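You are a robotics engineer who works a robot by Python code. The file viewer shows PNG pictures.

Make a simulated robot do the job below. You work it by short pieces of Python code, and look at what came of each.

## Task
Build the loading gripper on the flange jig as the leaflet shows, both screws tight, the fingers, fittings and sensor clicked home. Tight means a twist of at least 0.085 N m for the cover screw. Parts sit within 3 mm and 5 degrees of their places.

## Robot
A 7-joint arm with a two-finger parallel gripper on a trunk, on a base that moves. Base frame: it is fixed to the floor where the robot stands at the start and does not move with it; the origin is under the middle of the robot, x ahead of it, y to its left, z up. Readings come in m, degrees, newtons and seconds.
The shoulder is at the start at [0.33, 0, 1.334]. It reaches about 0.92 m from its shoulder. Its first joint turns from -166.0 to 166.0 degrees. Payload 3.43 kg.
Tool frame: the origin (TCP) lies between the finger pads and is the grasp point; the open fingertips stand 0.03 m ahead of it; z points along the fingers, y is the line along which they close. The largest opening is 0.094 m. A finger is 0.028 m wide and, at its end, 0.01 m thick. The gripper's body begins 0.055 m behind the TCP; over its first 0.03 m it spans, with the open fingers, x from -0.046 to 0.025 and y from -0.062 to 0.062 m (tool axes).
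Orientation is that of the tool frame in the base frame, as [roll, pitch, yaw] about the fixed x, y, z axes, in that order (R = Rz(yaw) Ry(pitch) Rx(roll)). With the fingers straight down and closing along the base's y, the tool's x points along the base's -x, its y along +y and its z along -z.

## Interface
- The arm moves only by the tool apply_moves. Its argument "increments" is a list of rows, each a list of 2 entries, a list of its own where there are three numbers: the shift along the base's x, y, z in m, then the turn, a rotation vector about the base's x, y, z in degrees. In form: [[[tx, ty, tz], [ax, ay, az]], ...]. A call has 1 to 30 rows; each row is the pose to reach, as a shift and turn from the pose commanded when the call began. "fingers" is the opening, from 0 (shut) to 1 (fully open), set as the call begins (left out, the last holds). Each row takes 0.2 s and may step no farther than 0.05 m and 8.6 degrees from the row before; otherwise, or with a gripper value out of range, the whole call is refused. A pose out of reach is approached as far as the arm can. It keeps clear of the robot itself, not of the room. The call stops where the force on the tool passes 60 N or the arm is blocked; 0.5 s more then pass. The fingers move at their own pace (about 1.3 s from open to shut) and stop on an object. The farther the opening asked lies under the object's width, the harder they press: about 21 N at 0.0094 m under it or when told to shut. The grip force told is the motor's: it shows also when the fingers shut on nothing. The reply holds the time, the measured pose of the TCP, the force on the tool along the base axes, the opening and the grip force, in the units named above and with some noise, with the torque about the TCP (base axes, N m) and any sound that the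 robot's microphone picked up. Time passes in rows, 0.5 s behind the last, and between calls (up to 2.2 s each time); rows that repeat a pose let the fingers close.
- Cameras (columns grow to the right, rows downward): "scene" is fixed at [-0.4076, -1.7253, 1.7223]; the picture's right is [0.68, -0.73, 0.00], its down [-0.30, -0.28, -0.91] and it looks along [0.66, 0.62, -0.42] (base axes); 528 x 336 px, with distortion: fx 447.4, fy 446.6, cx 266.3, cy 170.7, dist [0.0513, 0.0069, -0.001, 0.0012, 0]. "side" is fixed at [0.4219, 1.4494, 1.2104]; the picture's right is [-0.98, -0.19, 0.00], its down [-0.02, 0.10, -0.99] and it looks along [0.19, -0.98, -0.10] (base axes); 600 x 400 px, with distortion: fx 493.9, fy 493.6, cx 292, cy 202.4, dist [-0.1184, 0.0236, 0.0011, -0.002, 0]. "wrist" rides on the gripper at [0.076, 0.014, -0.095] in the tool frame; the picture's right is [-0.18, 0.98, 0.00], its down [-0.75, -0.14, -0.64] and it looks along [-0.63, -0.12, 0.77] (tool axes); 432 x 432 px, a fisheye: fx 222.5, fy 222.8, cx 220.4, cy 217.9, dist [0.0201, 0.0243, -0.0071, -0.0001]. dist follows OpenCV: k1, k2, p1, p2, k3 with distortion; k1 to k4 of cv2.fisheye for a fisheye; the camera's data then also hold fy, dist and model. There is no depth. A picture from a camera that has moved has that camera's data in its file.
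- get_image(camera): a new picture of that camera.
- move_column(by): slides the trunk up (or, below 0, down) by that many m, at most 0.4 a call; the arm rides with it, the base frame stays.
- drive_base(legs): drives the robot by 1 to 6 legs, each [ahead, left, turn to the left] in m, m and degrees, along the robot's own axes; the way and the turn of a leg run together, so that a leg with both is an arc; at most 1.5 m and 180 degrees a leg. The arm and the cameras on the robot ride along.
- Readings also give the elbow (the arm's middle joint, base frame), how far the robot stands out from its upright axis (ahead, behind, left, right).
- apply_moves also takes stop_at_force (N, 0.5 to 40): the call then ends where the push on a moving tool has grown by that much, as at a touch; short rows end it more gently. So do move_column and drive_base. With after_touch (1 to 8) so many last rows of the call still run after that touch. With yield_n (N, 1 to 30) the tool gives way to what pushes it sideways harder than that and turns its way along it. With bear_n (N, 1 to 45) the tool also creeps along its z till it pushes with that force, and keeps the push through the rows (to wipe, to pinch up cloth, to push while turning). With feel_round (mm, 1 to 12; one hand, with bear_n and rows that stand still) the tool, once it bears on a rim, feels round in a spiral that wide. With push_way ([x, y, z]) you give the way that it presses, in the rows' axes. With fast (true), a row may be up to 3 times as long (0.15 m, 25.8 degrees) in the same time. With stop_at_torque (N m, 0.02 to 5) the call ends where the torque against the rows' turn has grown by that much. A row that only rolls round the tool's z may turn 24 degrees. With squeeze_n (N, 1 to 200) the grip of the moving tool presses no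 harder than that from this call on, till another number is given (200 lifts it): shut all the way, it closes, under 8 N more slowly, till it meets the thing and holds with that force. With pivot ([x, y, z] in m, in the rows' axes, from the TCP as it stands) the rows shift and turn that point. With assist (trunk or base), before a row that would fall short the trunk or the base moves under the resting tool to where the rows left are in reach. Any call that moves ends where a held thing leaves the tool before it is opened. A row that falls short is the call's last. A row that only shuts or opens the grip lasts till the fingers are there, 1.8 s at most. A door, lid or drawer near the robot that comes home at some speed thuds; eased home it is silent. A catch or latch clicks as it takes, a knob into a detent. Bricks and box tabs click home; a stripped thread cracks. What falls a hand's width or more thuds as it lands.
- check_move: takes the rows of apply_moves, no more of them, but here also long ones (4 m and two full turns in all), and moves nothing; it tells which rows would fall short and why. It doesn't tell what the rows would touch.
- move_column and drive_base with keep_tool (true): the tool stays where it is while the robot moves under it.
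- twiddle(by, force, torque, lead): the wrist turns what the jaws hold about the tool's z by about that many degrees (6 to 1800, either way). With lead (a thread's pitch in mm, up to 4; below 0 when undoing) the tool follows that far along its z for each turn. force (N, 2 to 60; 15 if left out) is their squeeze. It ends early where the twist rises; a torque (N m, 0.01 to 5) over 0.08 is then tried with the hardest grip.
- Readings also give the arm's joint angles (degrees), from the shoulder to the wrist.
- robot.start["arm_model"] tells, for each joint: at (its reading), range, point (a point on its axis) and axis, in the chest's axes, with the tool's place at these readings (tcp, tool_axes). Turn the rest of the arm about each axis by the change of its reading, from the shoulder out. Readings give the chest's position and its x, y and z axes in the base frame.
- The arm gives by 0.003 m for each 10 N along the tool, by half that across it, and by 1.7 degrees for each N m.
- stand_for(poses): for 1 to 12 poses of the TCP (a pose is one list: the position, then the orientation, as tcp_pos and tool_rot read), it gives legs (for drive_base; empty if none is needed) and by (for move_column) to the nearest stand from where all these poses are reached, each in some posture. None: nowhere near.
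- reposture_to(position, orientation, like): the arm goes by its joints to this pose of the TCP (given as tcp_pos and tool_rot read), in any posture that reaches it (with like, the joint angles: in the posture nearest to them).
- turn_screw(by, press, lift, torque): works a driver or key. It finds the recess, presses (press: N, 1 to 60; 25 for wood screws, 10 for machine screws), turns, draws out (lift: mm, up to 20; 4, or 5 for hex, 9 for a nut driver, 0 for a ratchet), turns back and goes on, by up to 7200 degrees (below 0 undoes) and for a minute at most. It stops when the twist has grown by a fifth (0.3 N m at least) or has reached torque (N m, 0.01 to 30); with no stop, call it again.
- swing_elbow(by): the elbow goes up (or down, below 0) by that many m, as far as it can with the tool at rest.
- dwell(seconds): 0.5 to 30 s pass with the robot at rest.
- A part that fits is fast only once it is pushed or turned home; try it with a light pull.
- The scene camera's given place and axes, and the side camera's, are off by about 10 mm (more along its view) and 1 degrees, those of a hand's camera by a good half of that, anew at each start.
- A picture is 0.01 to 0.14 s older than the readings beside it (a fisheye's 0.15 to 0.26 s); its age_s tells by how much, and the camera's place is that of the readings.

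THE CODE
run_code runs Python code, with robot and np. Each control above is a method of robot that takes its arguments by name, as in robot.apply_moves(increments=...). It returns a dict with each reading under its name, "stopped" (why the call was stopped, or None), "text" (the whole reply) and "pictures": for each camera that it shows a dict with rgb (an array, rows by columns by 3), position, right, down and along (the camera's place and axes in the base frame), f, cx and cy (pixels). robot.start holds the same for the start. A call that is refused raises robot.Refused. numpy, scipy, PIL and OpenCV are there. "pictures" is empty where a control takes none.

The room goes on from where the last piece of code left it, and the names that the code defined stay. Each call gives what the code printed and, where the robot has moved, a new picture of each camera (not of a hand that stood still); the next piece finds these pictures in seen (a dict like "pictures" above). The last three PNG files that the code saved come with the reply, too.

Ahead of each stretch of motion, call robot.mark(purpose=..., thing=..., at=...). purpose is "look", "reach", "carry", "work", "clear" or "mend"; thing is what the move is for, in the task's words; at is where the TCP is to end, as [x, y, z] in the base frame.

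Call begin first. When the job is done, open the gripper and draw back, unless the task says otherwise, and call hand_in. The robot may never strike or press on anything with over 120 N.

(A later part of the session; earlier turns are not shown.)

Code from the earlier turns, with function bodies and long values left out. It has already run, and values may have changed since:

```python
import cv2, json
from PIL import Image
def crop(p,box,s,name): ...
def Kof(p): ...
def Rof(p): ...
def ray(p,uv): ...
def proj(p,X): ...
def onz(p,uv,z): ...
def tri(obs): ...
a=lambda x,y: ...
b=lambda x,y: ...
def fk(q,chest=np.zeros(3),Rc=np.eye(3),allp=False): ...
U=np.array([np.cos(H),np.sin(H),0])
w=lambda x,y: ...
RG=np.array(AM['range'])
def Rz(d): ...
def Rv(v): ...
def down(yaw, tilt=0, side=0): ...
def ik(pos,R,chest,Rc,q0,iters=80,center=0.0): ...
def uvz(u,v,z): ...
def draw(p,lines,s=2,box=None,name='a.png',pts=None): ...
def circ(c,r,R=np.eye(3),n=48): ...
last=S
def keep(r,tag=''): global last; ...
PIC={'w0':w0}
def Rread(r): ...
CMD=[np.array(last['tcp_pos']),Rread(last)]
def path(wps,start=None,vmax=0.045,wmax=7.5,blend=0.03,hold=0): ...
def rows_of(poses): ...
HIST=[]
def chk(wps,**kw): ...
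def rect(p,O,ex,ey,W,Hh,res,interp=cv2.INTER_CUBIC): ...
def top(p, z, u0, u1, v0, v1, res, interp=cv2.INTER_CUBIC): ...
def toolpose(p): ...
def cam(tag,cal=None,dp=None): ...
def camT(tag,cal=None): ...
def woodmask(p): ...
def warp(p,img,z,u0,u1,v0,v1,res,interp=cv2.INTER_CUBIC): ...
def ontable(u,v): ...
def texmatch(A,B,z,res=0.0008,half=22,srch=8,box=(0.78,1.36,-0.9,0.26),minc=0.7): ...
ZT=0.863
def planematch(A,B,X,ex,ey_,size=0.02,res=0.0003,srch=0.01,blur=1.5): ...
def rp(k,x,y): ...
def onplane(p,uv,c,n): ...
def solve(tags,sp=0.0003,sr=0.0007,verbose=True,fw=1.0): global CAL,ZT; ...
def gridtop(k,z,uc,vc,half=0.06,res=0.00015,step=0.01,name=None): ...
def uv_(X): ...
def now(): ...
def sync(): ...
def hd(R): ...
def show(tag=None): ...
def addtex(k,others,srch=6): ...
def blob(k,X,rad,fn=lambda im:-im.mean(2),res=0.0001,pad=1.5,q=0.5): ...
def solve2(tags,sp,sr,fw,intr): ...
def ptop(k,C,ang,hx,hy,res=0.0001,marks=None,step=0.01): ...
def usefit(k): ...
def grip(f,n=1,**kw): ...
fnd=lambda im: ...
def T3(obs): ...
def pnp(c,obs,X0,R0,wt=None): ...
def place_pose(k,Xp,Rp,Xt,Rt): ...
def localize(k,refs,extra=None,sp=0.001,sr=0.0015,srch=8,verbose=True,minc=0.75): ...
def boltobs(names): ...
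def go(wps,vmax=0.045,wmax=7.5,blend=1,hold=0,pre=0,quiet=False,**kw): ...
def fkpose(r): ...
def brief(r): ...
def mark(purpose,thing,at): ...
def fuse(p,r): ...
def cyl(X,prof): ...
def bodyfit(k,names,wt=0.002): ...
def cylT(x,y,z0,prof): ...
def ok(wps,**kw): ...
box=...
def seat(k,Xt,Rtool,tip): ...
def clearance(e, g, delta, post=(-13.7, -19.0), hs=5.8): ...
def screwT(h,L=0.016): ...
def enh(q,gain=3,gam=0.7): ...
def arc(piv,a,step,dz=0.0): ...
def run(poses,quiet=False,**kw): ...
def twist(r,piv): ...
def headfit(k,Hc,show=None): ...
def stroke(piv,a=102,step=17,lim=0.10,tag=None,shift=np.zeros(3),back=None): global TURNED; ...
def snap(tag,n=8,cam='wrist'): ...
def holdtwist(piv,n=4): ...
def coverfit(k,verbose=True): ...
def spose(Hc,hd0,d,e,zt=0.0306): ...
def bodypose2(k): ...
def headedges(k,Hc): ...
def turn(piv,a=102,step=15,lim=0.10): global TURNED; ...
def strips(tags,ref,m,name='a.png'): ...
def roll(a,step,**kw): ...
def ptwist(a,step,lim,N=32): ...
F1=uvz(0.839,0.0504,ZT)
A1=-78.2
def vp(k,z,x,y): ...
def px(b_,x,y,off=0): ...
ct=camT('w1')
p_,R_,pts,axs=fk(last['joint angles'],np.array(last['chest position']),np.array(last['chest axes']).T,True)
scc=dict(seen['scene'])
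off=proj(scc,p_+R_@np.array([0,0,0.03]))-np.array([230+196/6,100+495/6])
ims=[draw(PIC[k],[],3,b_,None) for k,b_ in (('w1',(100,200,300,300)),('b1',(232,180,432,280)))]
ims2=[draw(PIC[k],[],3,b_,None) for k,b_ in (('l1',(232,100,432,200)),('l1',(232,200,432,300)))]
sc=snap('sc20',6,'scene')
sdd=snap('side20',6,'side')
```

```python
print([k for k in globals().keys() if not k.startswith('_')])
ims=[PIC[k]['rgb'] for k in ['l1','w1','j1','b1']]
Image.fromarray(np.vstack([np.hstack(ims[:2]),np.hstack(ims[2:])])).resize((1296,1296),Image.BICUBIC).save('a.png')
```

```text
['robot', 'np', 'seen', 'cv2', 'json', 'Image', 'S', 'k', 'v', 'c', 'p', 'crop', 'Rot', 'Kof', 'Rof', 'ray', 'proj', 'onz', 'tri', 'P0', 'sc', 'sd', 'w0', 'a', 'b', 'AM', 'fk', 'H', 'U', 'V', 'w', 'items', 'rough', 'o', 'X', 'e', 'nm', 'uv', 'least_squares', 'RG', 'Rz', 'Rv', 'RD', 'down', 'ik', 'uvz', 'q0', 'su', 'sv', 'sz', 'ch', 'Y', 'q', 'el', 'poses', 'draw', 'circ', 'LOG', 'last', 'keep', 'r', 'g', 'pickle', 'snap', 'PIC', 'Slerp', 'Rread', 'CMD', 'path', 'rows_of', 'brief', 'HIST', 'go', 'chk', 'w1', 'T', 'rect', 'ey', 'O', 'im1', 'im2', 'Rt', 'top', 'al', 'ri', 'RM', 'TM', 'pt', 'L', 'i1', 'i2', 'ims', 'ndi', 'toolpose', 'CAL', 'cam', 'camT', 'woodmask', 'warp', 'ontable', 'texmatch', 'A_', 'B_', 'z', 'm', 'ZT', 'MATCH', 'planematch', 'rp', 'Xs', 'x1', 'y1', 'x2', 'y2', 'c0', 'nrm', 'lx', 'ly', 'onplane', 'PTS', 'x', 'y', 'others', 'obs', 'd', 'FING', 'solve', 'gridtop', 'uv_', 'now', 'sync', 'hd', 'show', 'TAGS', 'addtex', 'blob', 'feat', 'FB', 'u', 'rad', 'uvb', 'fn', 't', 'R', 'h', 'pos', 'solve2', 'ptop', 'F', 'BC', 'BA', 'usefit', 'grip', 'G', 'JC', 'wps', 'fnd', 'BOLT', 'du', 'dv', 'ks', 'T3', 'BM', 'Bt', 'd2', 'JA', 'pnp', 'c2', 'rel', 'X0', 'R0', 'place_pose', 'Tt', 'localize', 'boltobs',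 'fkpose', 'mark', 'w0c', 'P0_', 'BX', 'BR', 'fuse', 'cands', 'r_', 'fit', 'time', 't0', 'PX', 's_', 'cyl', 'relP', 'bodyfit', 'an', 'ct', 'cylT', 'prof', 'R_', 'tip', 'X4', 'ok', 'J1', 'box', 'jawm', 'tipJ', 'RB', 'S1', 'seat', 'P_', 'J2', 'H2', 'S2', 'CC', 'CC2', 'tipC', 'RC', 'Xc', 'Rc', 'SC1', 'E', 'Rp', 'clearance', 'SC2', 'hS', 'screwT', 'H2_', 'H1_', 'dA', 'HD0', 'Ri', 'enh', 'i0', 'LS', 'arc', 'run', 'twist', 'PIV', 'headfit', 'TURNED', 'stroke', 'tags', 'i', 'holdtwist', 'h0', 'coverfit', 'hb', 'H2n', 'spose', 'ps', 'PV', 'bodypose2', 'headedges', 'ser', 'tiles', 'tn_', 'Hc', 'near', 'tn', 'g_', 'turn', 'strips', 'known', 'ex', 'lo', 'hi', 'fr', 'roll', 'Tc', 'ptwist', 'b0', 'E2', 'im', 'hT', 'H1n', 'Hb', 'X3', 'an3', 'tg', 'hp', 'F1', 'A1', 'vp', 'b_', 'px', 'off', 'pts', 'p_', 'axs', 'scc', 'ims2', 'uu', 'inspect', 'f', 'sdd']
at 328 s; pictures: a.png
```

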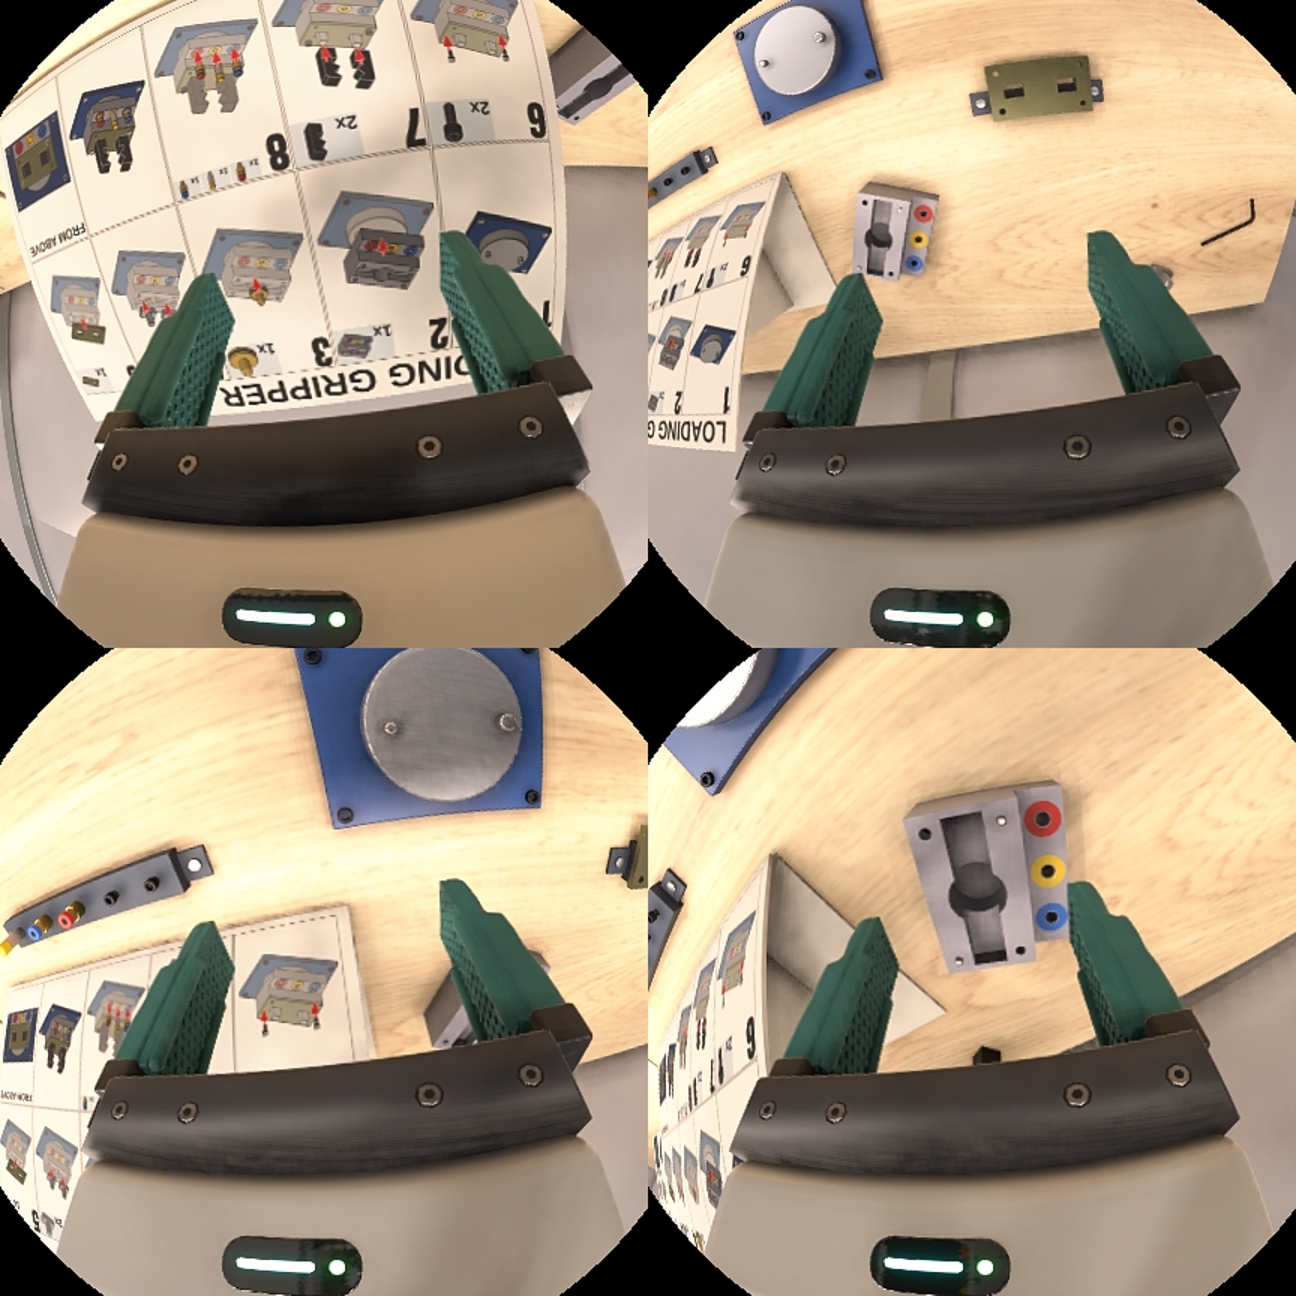

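```python
a=PIC['l1']['rgb'][0:150,0:330][::-1,::-1]
Image.fromarray(np.ascontiguousarray(a)).resize((330*4,150*4),Image.LANCZOS).save('a.png')
F2=uvz(1.3285,-0.3906,ZT)
tiles=[]
for k in PIC:
    if 'read' not in PIC[k] and k not in('w0','w1','l1','j1','b1'): continue
    if PIC[k]['model']!='fisheye': continue
    c=cam(k);uv=proj(c,F2+[0,0,0.03])
    if 15<uv[0]<417 and 15<uv[1]<417 and uv[1]<300 and np.hypot(uv[0]-220,uv[1]-218)<245:
        d=np.linalg.norm(c['position']-F2)
        x,y=np.round(uv).astype(int);h=30
        im=cv2.getRectSubPix(c['rgb'],(2*h,2*h),(float(uv[0]),float(uv[1])))
        im=cv2.resize(im,None,fx=3,fy=3,interpolation=cv2.INTER_CUBIC);cv2.putText(im,k+' %.2f'%d,(2,14),0,0.5,(255,0,0),1);tiles.append(im)
print(len(tiles))
tiles=tiles[:42]
while len(tiles)%7: tiles.append(np.zeros_like(tiles[0]))
Image.fromarray(np.vstack([np.hstack(tiles[i:i+7]) for i in range(0,len(tiles),7)])).save('b.png')
```

```text
10
at 328 s; pictures: a.png, b.png
```

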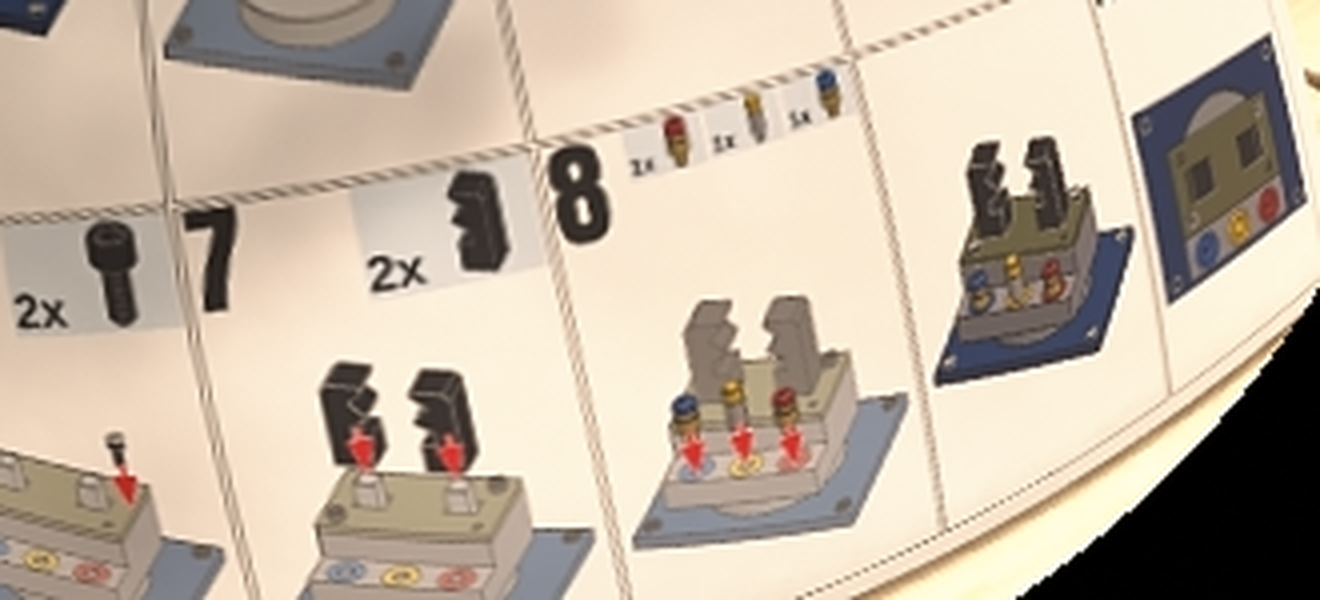

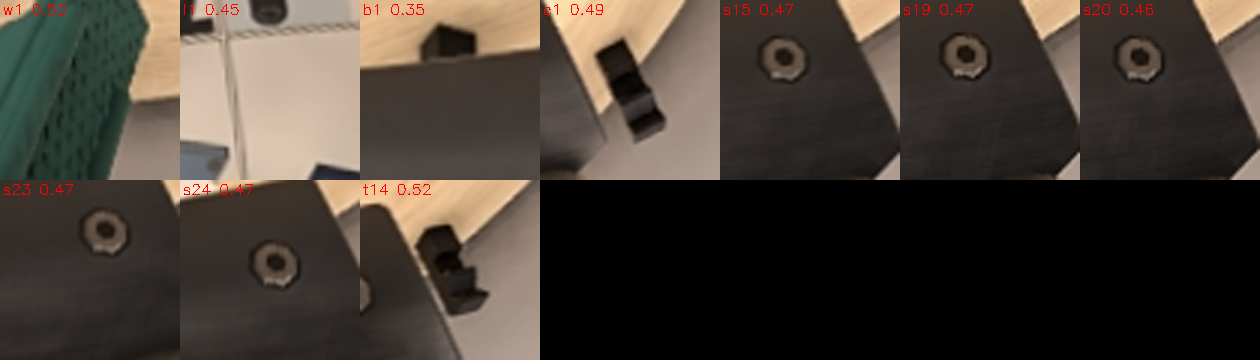

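```python
usefit('t14')
ch=np.array(last['chest position']);Rch=np.array(last['chest axes']).T;q0=np.array(last['joint angles'])
print(RG)
p_,Rt_,pts,axs=fk(q0,ch,Rch,True)
for a_,b_ in zip(pts,axs): print(np.round(uv_(a_),3),np.round(uv_(b_),2))
def segd(P,A,B):
    d=B-A;t=np.clip((P-A)@d/(d@d),0,1);return np.linalg.norm(P-A-t[:,None]*d,axis=1)
LF=np.array([uvz(1.06+(1.211-1.06)*s,v_,0.861+(1.116-0.861)*s) for s in np.linspace(0,1,30) for v_ in np.linspace(-0.385,-0.8,30)]+[uvz(1.25-0.1*s,-0.385,0.861+0.15*s) for s in np.linspace(0,1,10)])
def clear(q,ch):
    p,Rt,pts,axs=fk(q,ch,Rch,True)
    W=p-0.205*Rt[:,2]
    caps={'fore':(pts[3],W-0.05*axs[5],0.05),'wr':(W-0.05*axs[5],W+0.01*axs[5],0.048),'hand':(W,p-0.075*Rt[:,2],0.05),'rail':(p-0.07*Rt[:,2]-0.04*Rt[:,1]-0.01*Rt[:,0],p-0.07*Rt[:,2]+0.04*Rt[:,1]-0.01*Rt[:,0],0.037),'cam':(p+Rt@[0.04,0,-0.11],p+Rt@[0.08,0.014,-0.1],0.025)}
    o={}
    for n_,(A,B,r_) in caps.items():
        o[n_]=(int(1000*(segd(LF,A,B).min()-r_)),int(1000*(1.39-max(uv_(A)[0],uv_(B)[0])-r_)))
    return o
for tl in (0,10,20,30):
    Rg=down(-87,tl);G=F2+[0,0,0.05]
    wps=[(uvz(1.12,-0.24,1.02),down(-87,tl*0.6)),(uvz(1.27,-0.29,1.0),Rg),(G-0.05*Rg[:,2],Rg),(G,Rg)]
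    q=q0.copy();mn={}
    for P,R in path(wps):
        q,e,el=ik(P,R,ch,Rch,q);o=clear(q,ch)
        for n_ in o: mn[n_]=tuple(np.minimum(mn.get(n_,(999,999)),o[n_]).tolist())
    print(tl,np.round(q),round(e,4),np.round(uv_(el),2),mn,ok(wps))
```

```text
[[-164.  164.]
 [ -66.  124.]
 [-147.  147.]
 [   2.  147.]
 [-164.  164.]
 [-115.  115.]
 [-172.  172.]]
[ 0.702 -0.189  1.38 ] [ 0.  0. -1.]
[ 0.702 -0.189  1.28 ] [ 0.7  -0.71 -0.  ]
[ 0.781 -0.11   1.283] [0.71 0.7  0.03]
[0.99  0.047 1.278] [-0.19  0.23 -0.95]
[ 1.015 -0.057  1.248] [-0.11 -0.97 -0.21]
[ 0.926 -0.267  1.2  ] [-0.99  0.12 -0.01]
[ 0.926 -0.267  1.13 ] [ 0.01 -0.01 -1.  ]
0 [ -2.  79. 102.  31. -95. -74.  33.] 0.0 [ 1.07 -0.21  1.2 ] {'fore': (49, -13), 'wr': (64, -11), 'hand': (50, 11), 'rail': (41, -15), 'cam': (81, 54)} True
10 [-10.  78. 100.  44. -94. -66.  30.] 0.0 [ 1.06 -0.16  1.2 ] {'fore': (73, 0), 'wr': (49, 2), 'hand': (50, 17), 'rail': (43, -9), 'cam': (92, 63)} True
20 [-17.  75.  97.  52. -93. -58.  30.] 0.0 [ 1.05 -0.12  1.18] {'fore': (92, 16), 'wr': (45, 18), 'hand': (52, 23), 'rail': (48, -4), 'cam': (102, 71)} True
30 [-23.  71.  95.  57. -93. -50.  33.] 0.0 [ 1.04 -0.09  1.16] {'fore': (112, 32), 'wr': (55, 34), 'hand': (63, 28), 'rail': (52, 1), 'cam': (99, 77)} True
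at 328 s; pictures: scene, wrist, side
```

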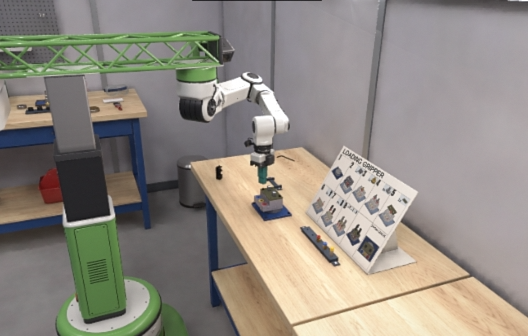

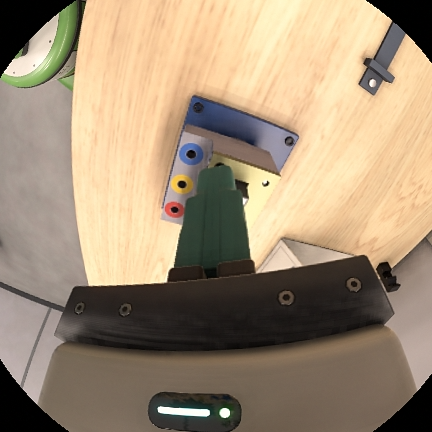

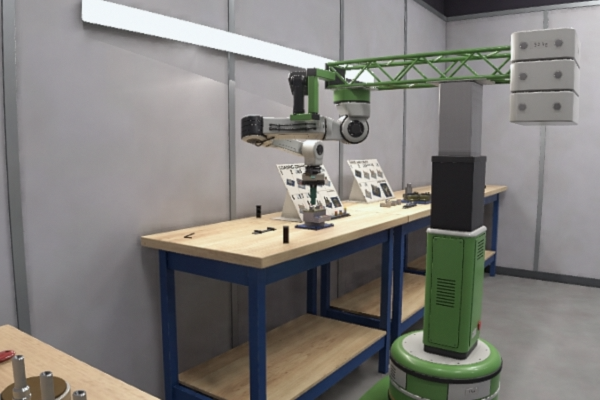

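```python
usefit('t14')
A2=93.0
def gpose(F,A,tl=30):
    Rg=down(A-180,tl);return F+[0,0,0.042]-0.010*Rg[:,2],Rg
G,Rg=gpose(F2,A2)
Hv=G-0.075*Rg[:,2]
wps=[(uvz(0.945,-0.264,1.022),down(-84.5,3)),(uvz(1.12,-0.245,1.02),down(-86,18)),(uvz(1.26,-0.29,1.0),Rg),(Hv,Rg,0.03)]
print(np.round(uv_(Hv),3),len(path(wps)))
if ok(wps):
    mark('reach','finger (the far one)',G)
    r=go(wps,fingers=0.45)
    snap('f1');crop(PIC['f1'],(0,0,432,432),2,'a.png')
    sc=snap('sc21',4,'scene');sdd=snap('side21',4,'side');crop(sc,(150,30,450,280),3,'b.png');crop(sdd,(150,60,400,280),4,'c.png')
```

```text
[ 1.309 -0.353  0.976] 13
t 332.0 uvz [1308.2 -353.6  975.1] fk [1307.2 -352.7  973.5] rot [179.9, 29.8, 93.2] F [-0.5 -0.6  0.4] T [ 0.   -0.03  0.03] gap 0.0428 grip 0.0 elbow [ 1.02 -0.04  1.16]
    joint angles: [-31.4, 70.2, 84.4, 70.9, -82.6, -61.5, 27.3]
    joints allow a turn about the tool's z of: [140.0, -200.0]
at 332 s; pictures: scene, wrist, side, a.png, b.png, c.png
```

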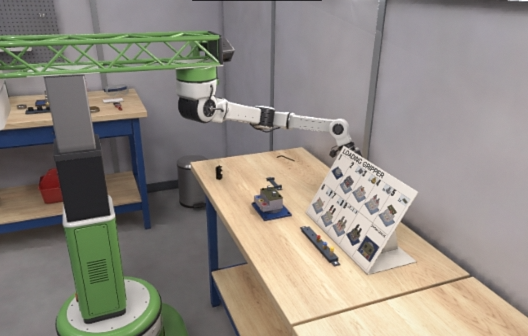

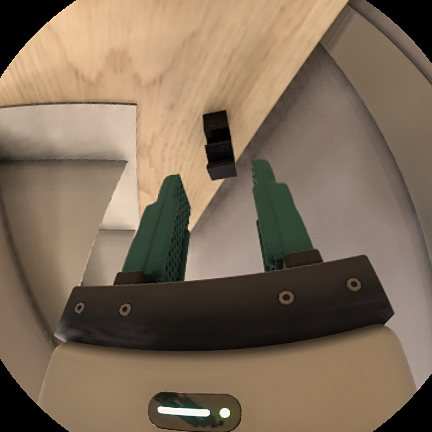

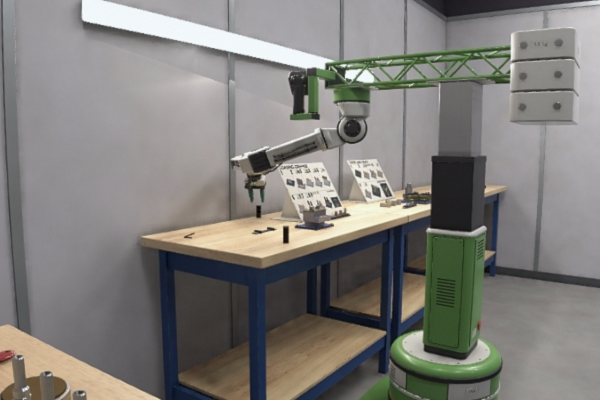

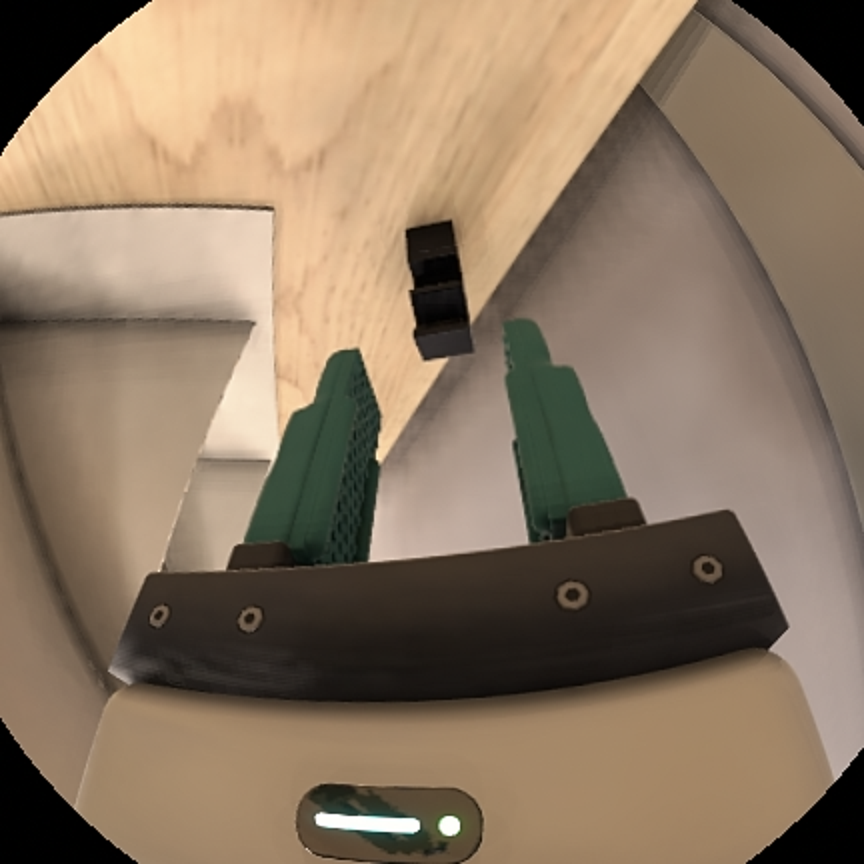

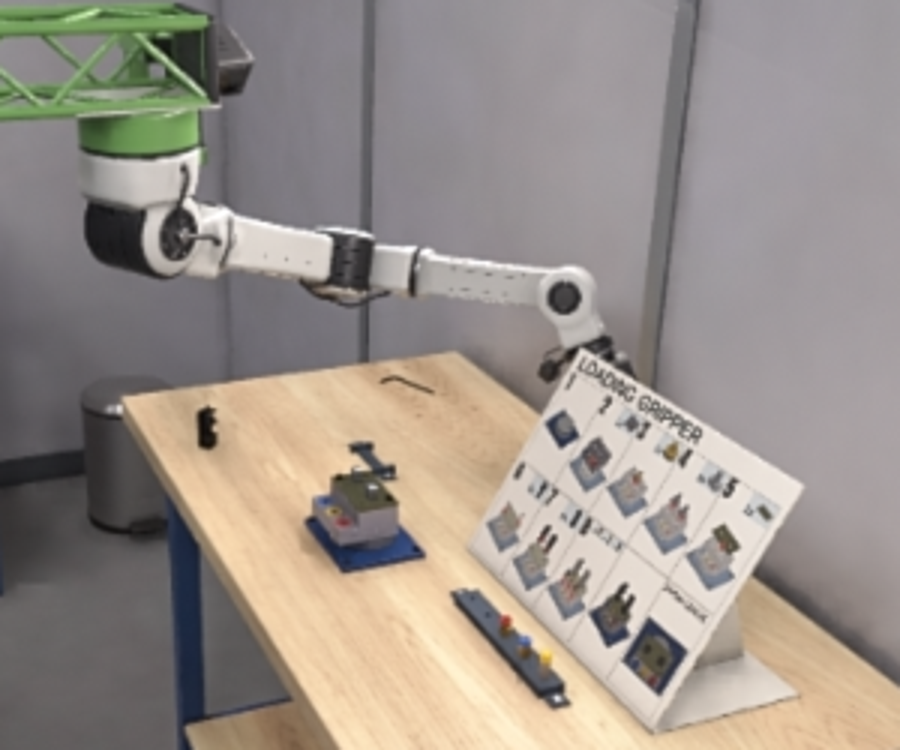

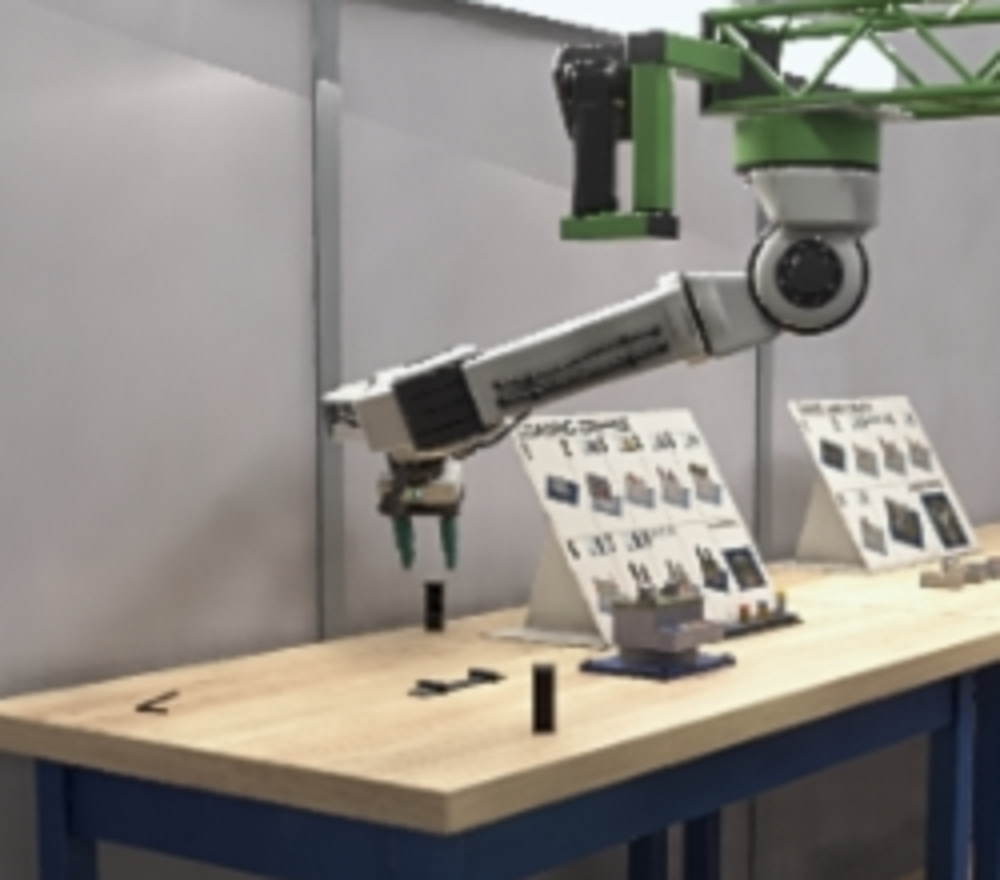

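```python
localize('f1',['w1','b1','jb1','t14'],sp=0.0012,sr=0.003)
c=cam('f1')
R_=Rz(A2)
L=box(F2,R_,0.020,0.021,0,0.0613)
im1=draw(enh(c,4,0.7),[],10,(185,100,255,190),None)
im2=draw(enh(c,1.5,0.7),L,10,(185,100,255,190),None)
Image.fromarray(np.hstack([im1,im2])).save('a.png')
tiles=[]
for k in PIC:
    if PIC[k]['model']!='fisheye' or k=='w0': continue
    c=cam(k);uv=proj(c,F1+[0,0,0.03])
    if 15<uv[0]<417 and 15<uv[1]<270 and np.hypot(uv[0]-220,uv[1]-218)<245:
        d=np.linalg.norm(c['position']-F1);h=40
        im=cv2.getRectSubPix(enh(c,2.5,0.7)['rgb'],(2*h,2*h),(float(uv[0]),float(uv[1])))
        im=cv2.resize(im,None,fx=3,fy=3,interpolation=cv2.INTER_CUBIC);cv2.putText(im,k+' %.2f'%d,(2,14),0,0.5,(255,0,0),1);tiles.append((d,im))
tiles=[t[1] for t in sorted(tiles,key=lambda t:t[0])][:15]
while len(tiles)%5: tiles.append(np.zeros_like(tiles[0]))
Image.fromarray(np.vstack([np.hstack(tiles[i:i+5]) for i in range(0,len(tiles),5)])).save('b.png')
```

```text
f1 n [12, 9] 0 rms 0.61 dp [-0.04  0.03 -0.06] [-0.82  0.96 -0.42] sd mm [0.29 0.33 0.19] 
   tool [1306.7  -352.68  973.56] hd -86.85 lean u,v [ 13.35 -25.22]
at 332 s; pictures: a.png, b.png
```

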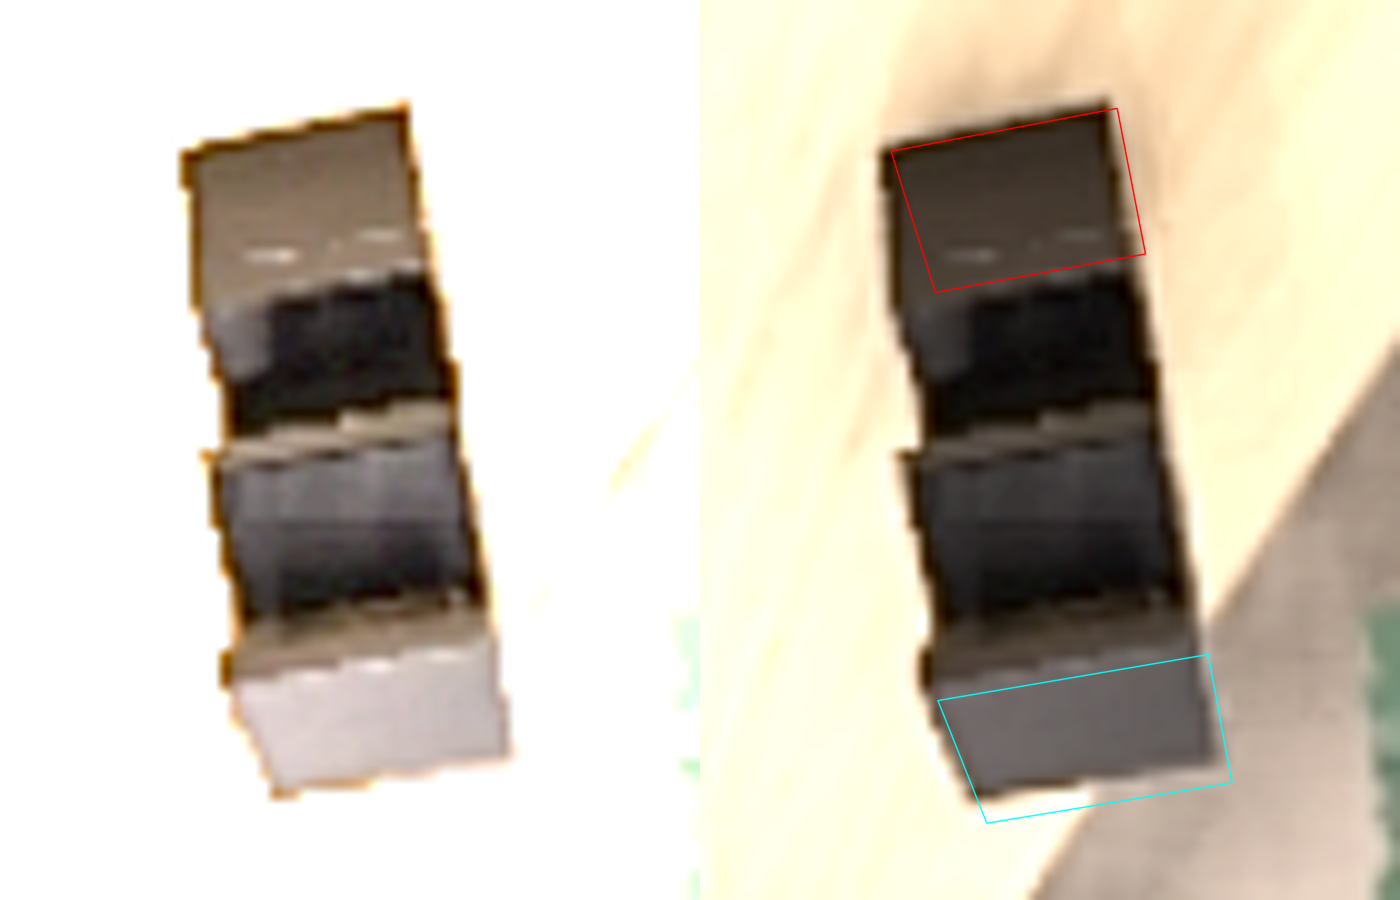

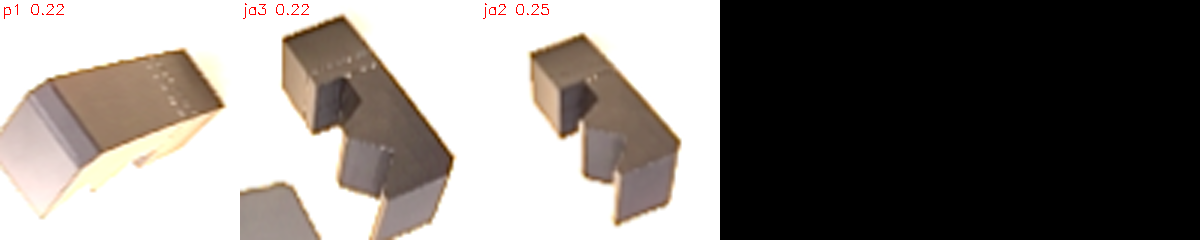

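```python
c=cam('f1')
px_=lambda x,y:np.array([185+x/10-0.5,100+y/10-0.5])
Pl,Pr=onz(c,px_(180,151),ZT),onz(c,px_(409,101),ZT)
print('front edge',np.round(uv_(Pl)*1000,1),np.round(uv_(Pr)*1000,1),np.linalg.norm(Pl-Pr),np.degrees(np.arctan2(*(Pr-Pl)[[1,0]]))+90)
for nm,(l_,r_) in {'topfront':((221,690),(496,644)),'topback':((271,799),(513,759))}.items():
    a_,b_=onz(c,px_(*l_),ZT+0.0613),onz(c,px_(*r_),ZT+0.0613)
    print(nm,np.round(Rz(A2).T@(a_-F2)*1000,1),np.round(Rz(A2).T@(b_-F2)*1000,1),np.degrees(np.arctan2(*(b_-a_)[[1,0]]))+90)
print(np.round(Rz(A2).T@(Pl-F2)*1000,1),np.round(Rz(A2).T@(Pr-F2)*1000,1))
ims=[]
for k in ('ja3','ja2','p1'):
    cc=enh(cam(k),2.0,0.7);R_=Rz(A1);sgn=np.sign((cc['position']-F1)@R_[:,1]);print(k,np.round(R_.T@(cc['position']-F1),3))
    O_=F1+R_@[-0.02,sgn*0.0103,0.07]
    im=rect(cc,O_,R_[:,0],np.array([0,0,-1.]),0.04,0.08,0.0001).copy()
    for s_ in (-10,0,10): cv2.line(im,(200+s_*10,0),(200+s_*10,800),(255,0,0),1)
    for h_ in range(0,70,10): cv2.line(im,(0,700-h_*10),(30,700-h_*10),(255,0,0),1)
    ims.append(im)
Image.fromarray(np.hstack(ims)).save('a.png')
```

```text
front edge [1313.6 -386.7  860.7] [1332.2 -376.2  860.7] 0.02138095625412714 95.05897579467694
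topfront [11.9 11.4 61.3] [11.7 -9.7 61.3] 92.52750064740357
topback [-5.6 11.  61.3] [-5.6 -9.3 61.3] 92.9011194937284
[10.3 11.5  0. ] [11.1 -9.9  0. ]
ja3 [ 0.082 -0.154  0.136]
ja2 [ 0.085 -0.153  0.174]
p1 [-0.107  0.049  0.184]
at 332 s; pictures: a.png
```

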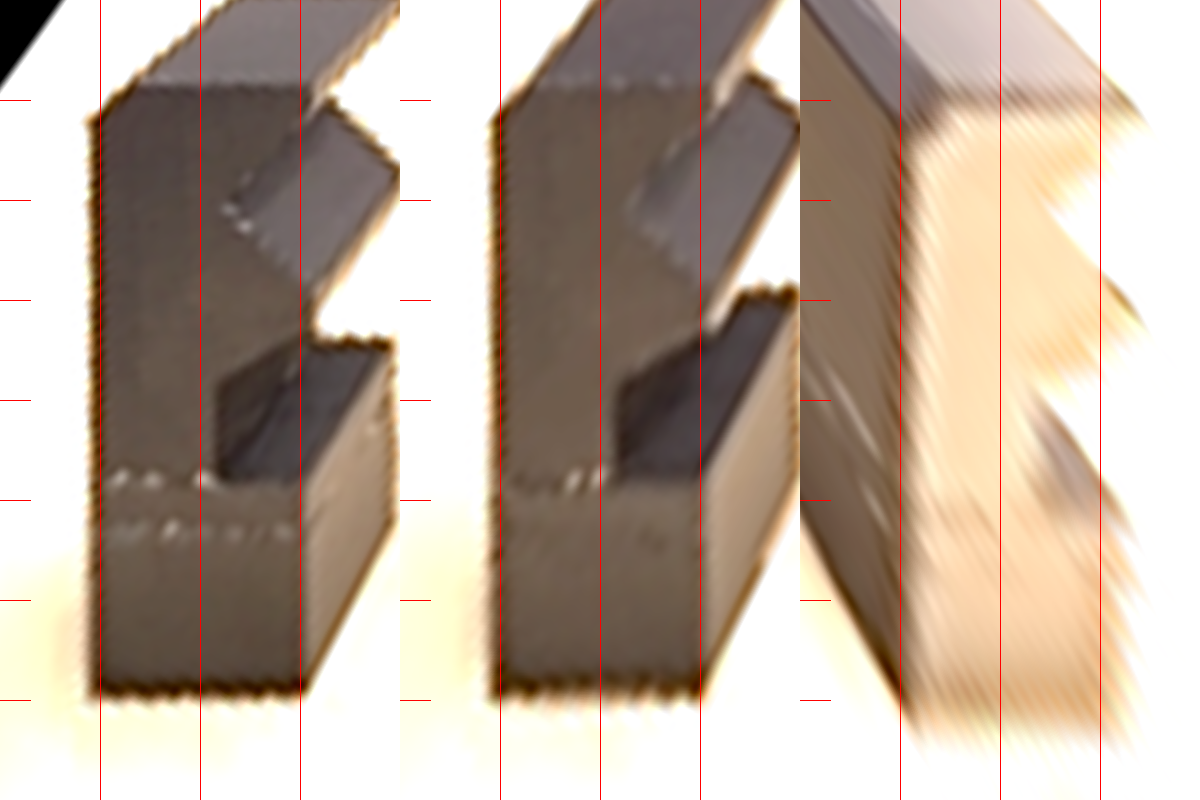

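```python
F2=F2+Rz(A2)@[0.0002,0.0008,0];A2=93.2
G,Rg=gpose(F2,A2);usefit('f1')
wps=[(G,Rg,0.02)]
if ok(wps):
    mark('reach','finger (the far one)',G)
    r=go(wps)
    snap('f2');localize('f2',['w1','b1','jb1','f1'],sp=0.0012,sr=0.003)
    FP=np.array([(-10.5,0),(10.5,0),(10.5,22),(2,22),(2,31.5),(11.5,37),(11.5,41),(3,49),(11.5,57.5),(11.5,61.3),(-6,61.3),(-10.5,58),(-10.5,0)])/1000
    def fingm(X,R,w=0.0105):
        L=[X+np.c_[FP[:,0],np.full(len(FP),y_),FP[:,1]]@R.T for y_ in (-w,w)]
        return L+[X+np.array([[s_,-w,h_],[s_,w,h_]])@R.T for s_,h_ in FP[[1,2,5,9,10]]]
    c=cam('f2')
    im1=draw(enh(c,2.5,0.7),[],5,(160,120,300,280),None);im2=draw(enh(c,1.5,0.7),fingm(F2,Rz(A2)),5,(160,120,300,280),None)
    Image.fromarray(np.hstack([im1,im2])).save('a.png')
    print(np.round(uv_(G)*1000,1),'part in tool',np.round(c['R'].T@(F2-c['t'])*1000,2))
```

```text
t 333.8 uvz [1327.9 -384.1  912.9] fk [1326.3 -385.   911.3] rot [179.9, 29.8, 93.2] F [0.3 0.1 0.2] T [ 0.    0.   -0.05] gap 0.0428 grip 0.2 elbow [ 1.03 -0.08  1.14]
    joint angles: [-23.6, 65.9, 84.4, 58.5, -82.4, -56.1, 33.1]
    joints allow a turn about the tool's z of: [130.0, -210.0]
f2 n [4, 4] 0 rms 0.51 dp [ 0.01  0.04 -0.  ] [-0.84  0.5  -0.1 ] sd mm [0.33 0.34 0.48] 
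   tool [1326.08 -385.14  912.19] hd -86.81 lean u,v [ 13.29 -25.21]
[1325.4 -386.4  911.4] part in tool [20.59 -1.24 47.5 ]
at 334 s; pictures: scene, wrist, side, a.png
```

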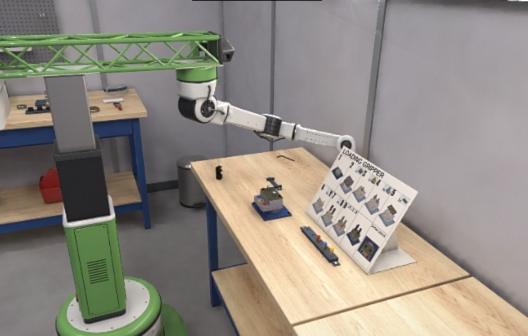

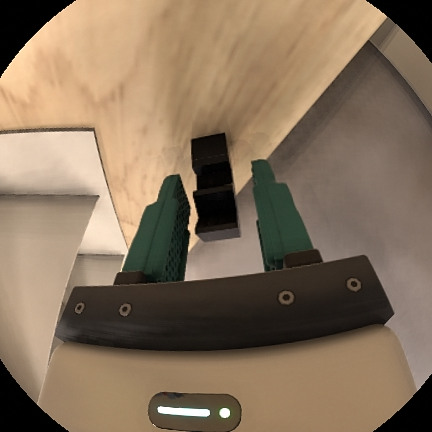

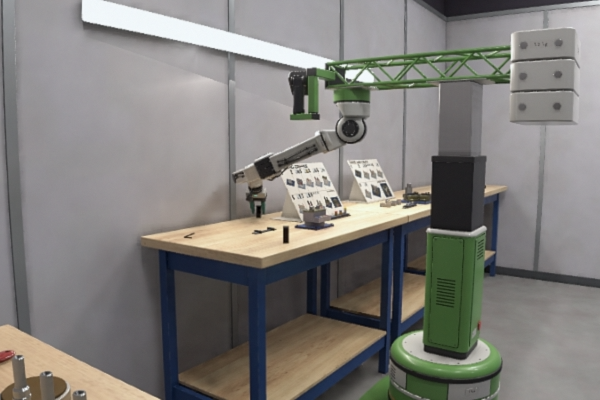

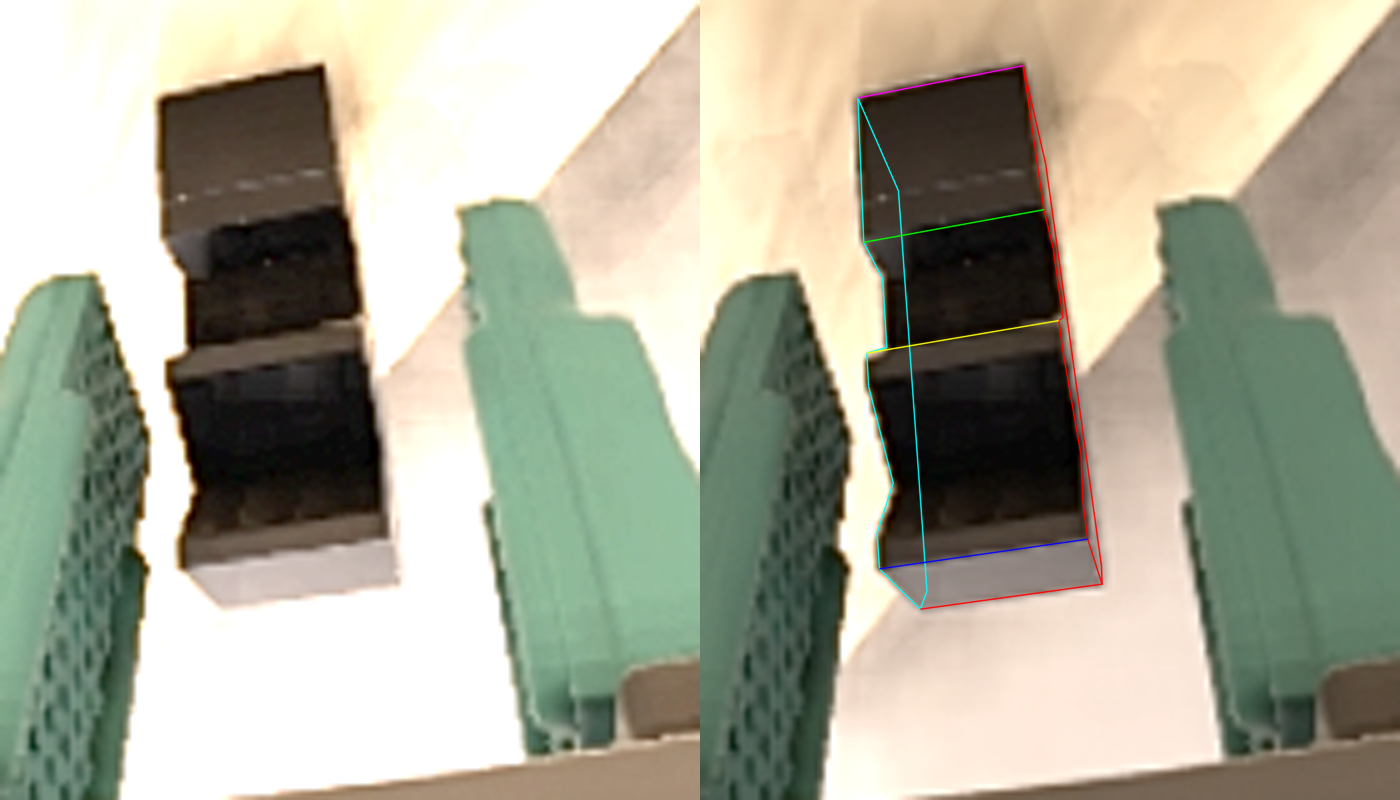

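```python
usefit('f2')
T=CMD[0]+CMD[1]@[0,-0.0011,0]
r=run([(T,CMD[1].copy())]*6,fingers=0.0)
snap('f3');localize('f3',['w1','b1','f1','f2'],sp=0.0012,sr=0.003)
c=cam('f3')
im1=draw(enh(c,2.5,0.7),[],5,(160,120,300,280),None);im2=draw(enh(c,1.5,0.7),fingm(F2,Rz(A2)),5,(160,120,300,280),None)
Image.fromarray(np.hstack([im1,im2])).save('a.png')
print('part in tool',np.round(c['R'].T@(F2-c['t'])*1000,2))
```

```text
t 335.1 uvz [1327.  -384.2  913. ] fk [1326.4 -385.   912.1] rot [-179.9, 30.0, 93.3] F [-1.   0.8  1.4] T [-0.01 -0.   -0.01] gap 0.0257 grip 21.6 elbow [ 1.03 -0.08  1.13]
    mean force: [-0.62, 0.21, 0.64]
    joint angles: [-23.7, 65.8, 84.2, 58.6, -82.4, -56.1, 33.1]
    joints allow a turn about the tool's z of: [130.0, -210.0]
f3 n [3, 3, 3] 0 rms 0.71 dp [ 0.13 -0.09 -0.04] [-1.78 -0.13  0.04] sd mm [0.22 0.31 0.51] 
   tool [1325.06 -385.71  912.41] hd -86.76 lean u,v [ 13.3 -25.3]
part in tool [20.81 -0.03 47.64]
at 335 s; pictures: scene, wrist, side, a.png
```

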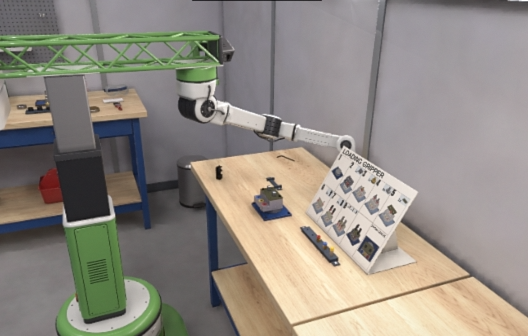

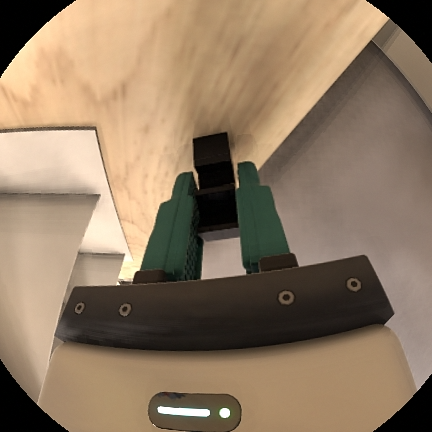

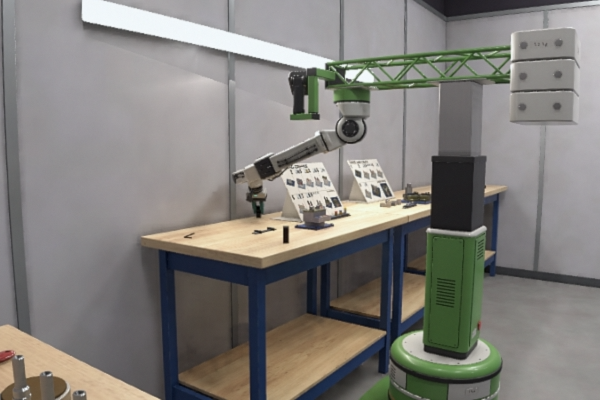

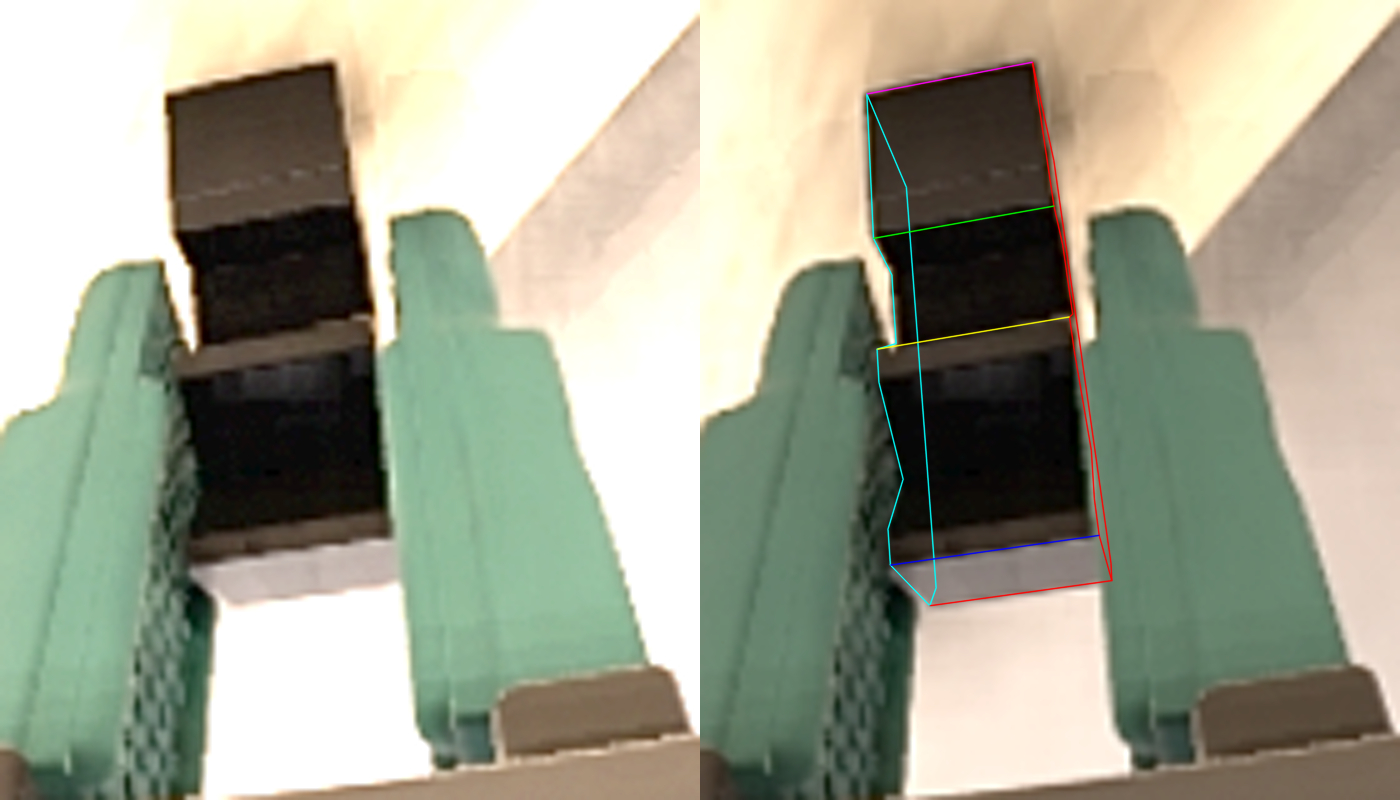

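```python
g=robot.get_image(camera='wrist');print(g['text'][:600]);print(g.keys())
gs=[(h_[2]['time_s'],h_[2]['finger_gap'],h_[2]['grip_force']) for h_ in HIST]
prev=None
for t_,g_,f_ in gs:
    if f_>8 and (prev is None or abs(prev-g_)>0.002): print(t_,g_,f_)
    prev=g_
def padm(y): return [np.array([[0.014,y,z_] for z_ in np.linspace(-0.05,0.03,9)]+[[-0.014,y,z_] for z_ in np.linspace(0.03,-0.05,9)])]
ims=[draw(enh(camT(k),1.8,0.7),padm(y)+padm(-y),4,(150,130,300,290),None) for k,y in (('f2',0.0214),('f3',0.01285))]
Image.fromarray(np.hstack(ims)).save('a.png')
```

```text
taken
dict_keys(['stopped', 'text', 'taken', 'pictures'])
17.1 0.056 21.1
30.9 0.0113 21.6
45.1 0.0113 20.6
58.3 0.0114 21.0
69.7 0.0553 21.2
83.1 0.0086 21.3
93.7 0.0091 20.5
98.7 0.0087 20.7
104.3 0.0086 21.1
109.2 0.0088 20.7
114.9 0.0091 21.0
120.2 0.0088 21.0
125.0 0.0088 20.6
129.8 0.0088 21.0
134.6 0.0087 21.0
139.2 0.0084 21.5
144.2 0.009 21.0
149.2 0.009 21.7
154.6 0.008 21.0
161.0 0.0089 21.1
168.4 0.0086 21.0
174.7 0.0089 20.8
182.6 0.0086 20.4
189.5 0.009 21.2
195.7 0.0089 20.6
201.8 0.0088 21.1
212.0 0.0087 20.3
217.5 0.0001 16.3
242.3 0.0087 21.1
252.1 0.0089 21.2
257.2 0.0089 21.1
262.0 0.0092 21.2
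267.1 0.0088 21.0
272.1 0.0087 21.5
277.4 0.0086 20.8
282.4 0.009 21.5
287.3 0.009 20.4
292.5 0.0087 20.7
297.4 0.0084 20.9
302.5 0.0088 21.0
307.8 0.009 21.5
312.8 0.0085 20.8
318.6 0.0 16.5
335.1 0.0257 21.6
at 335 s; pictures: a.png
```

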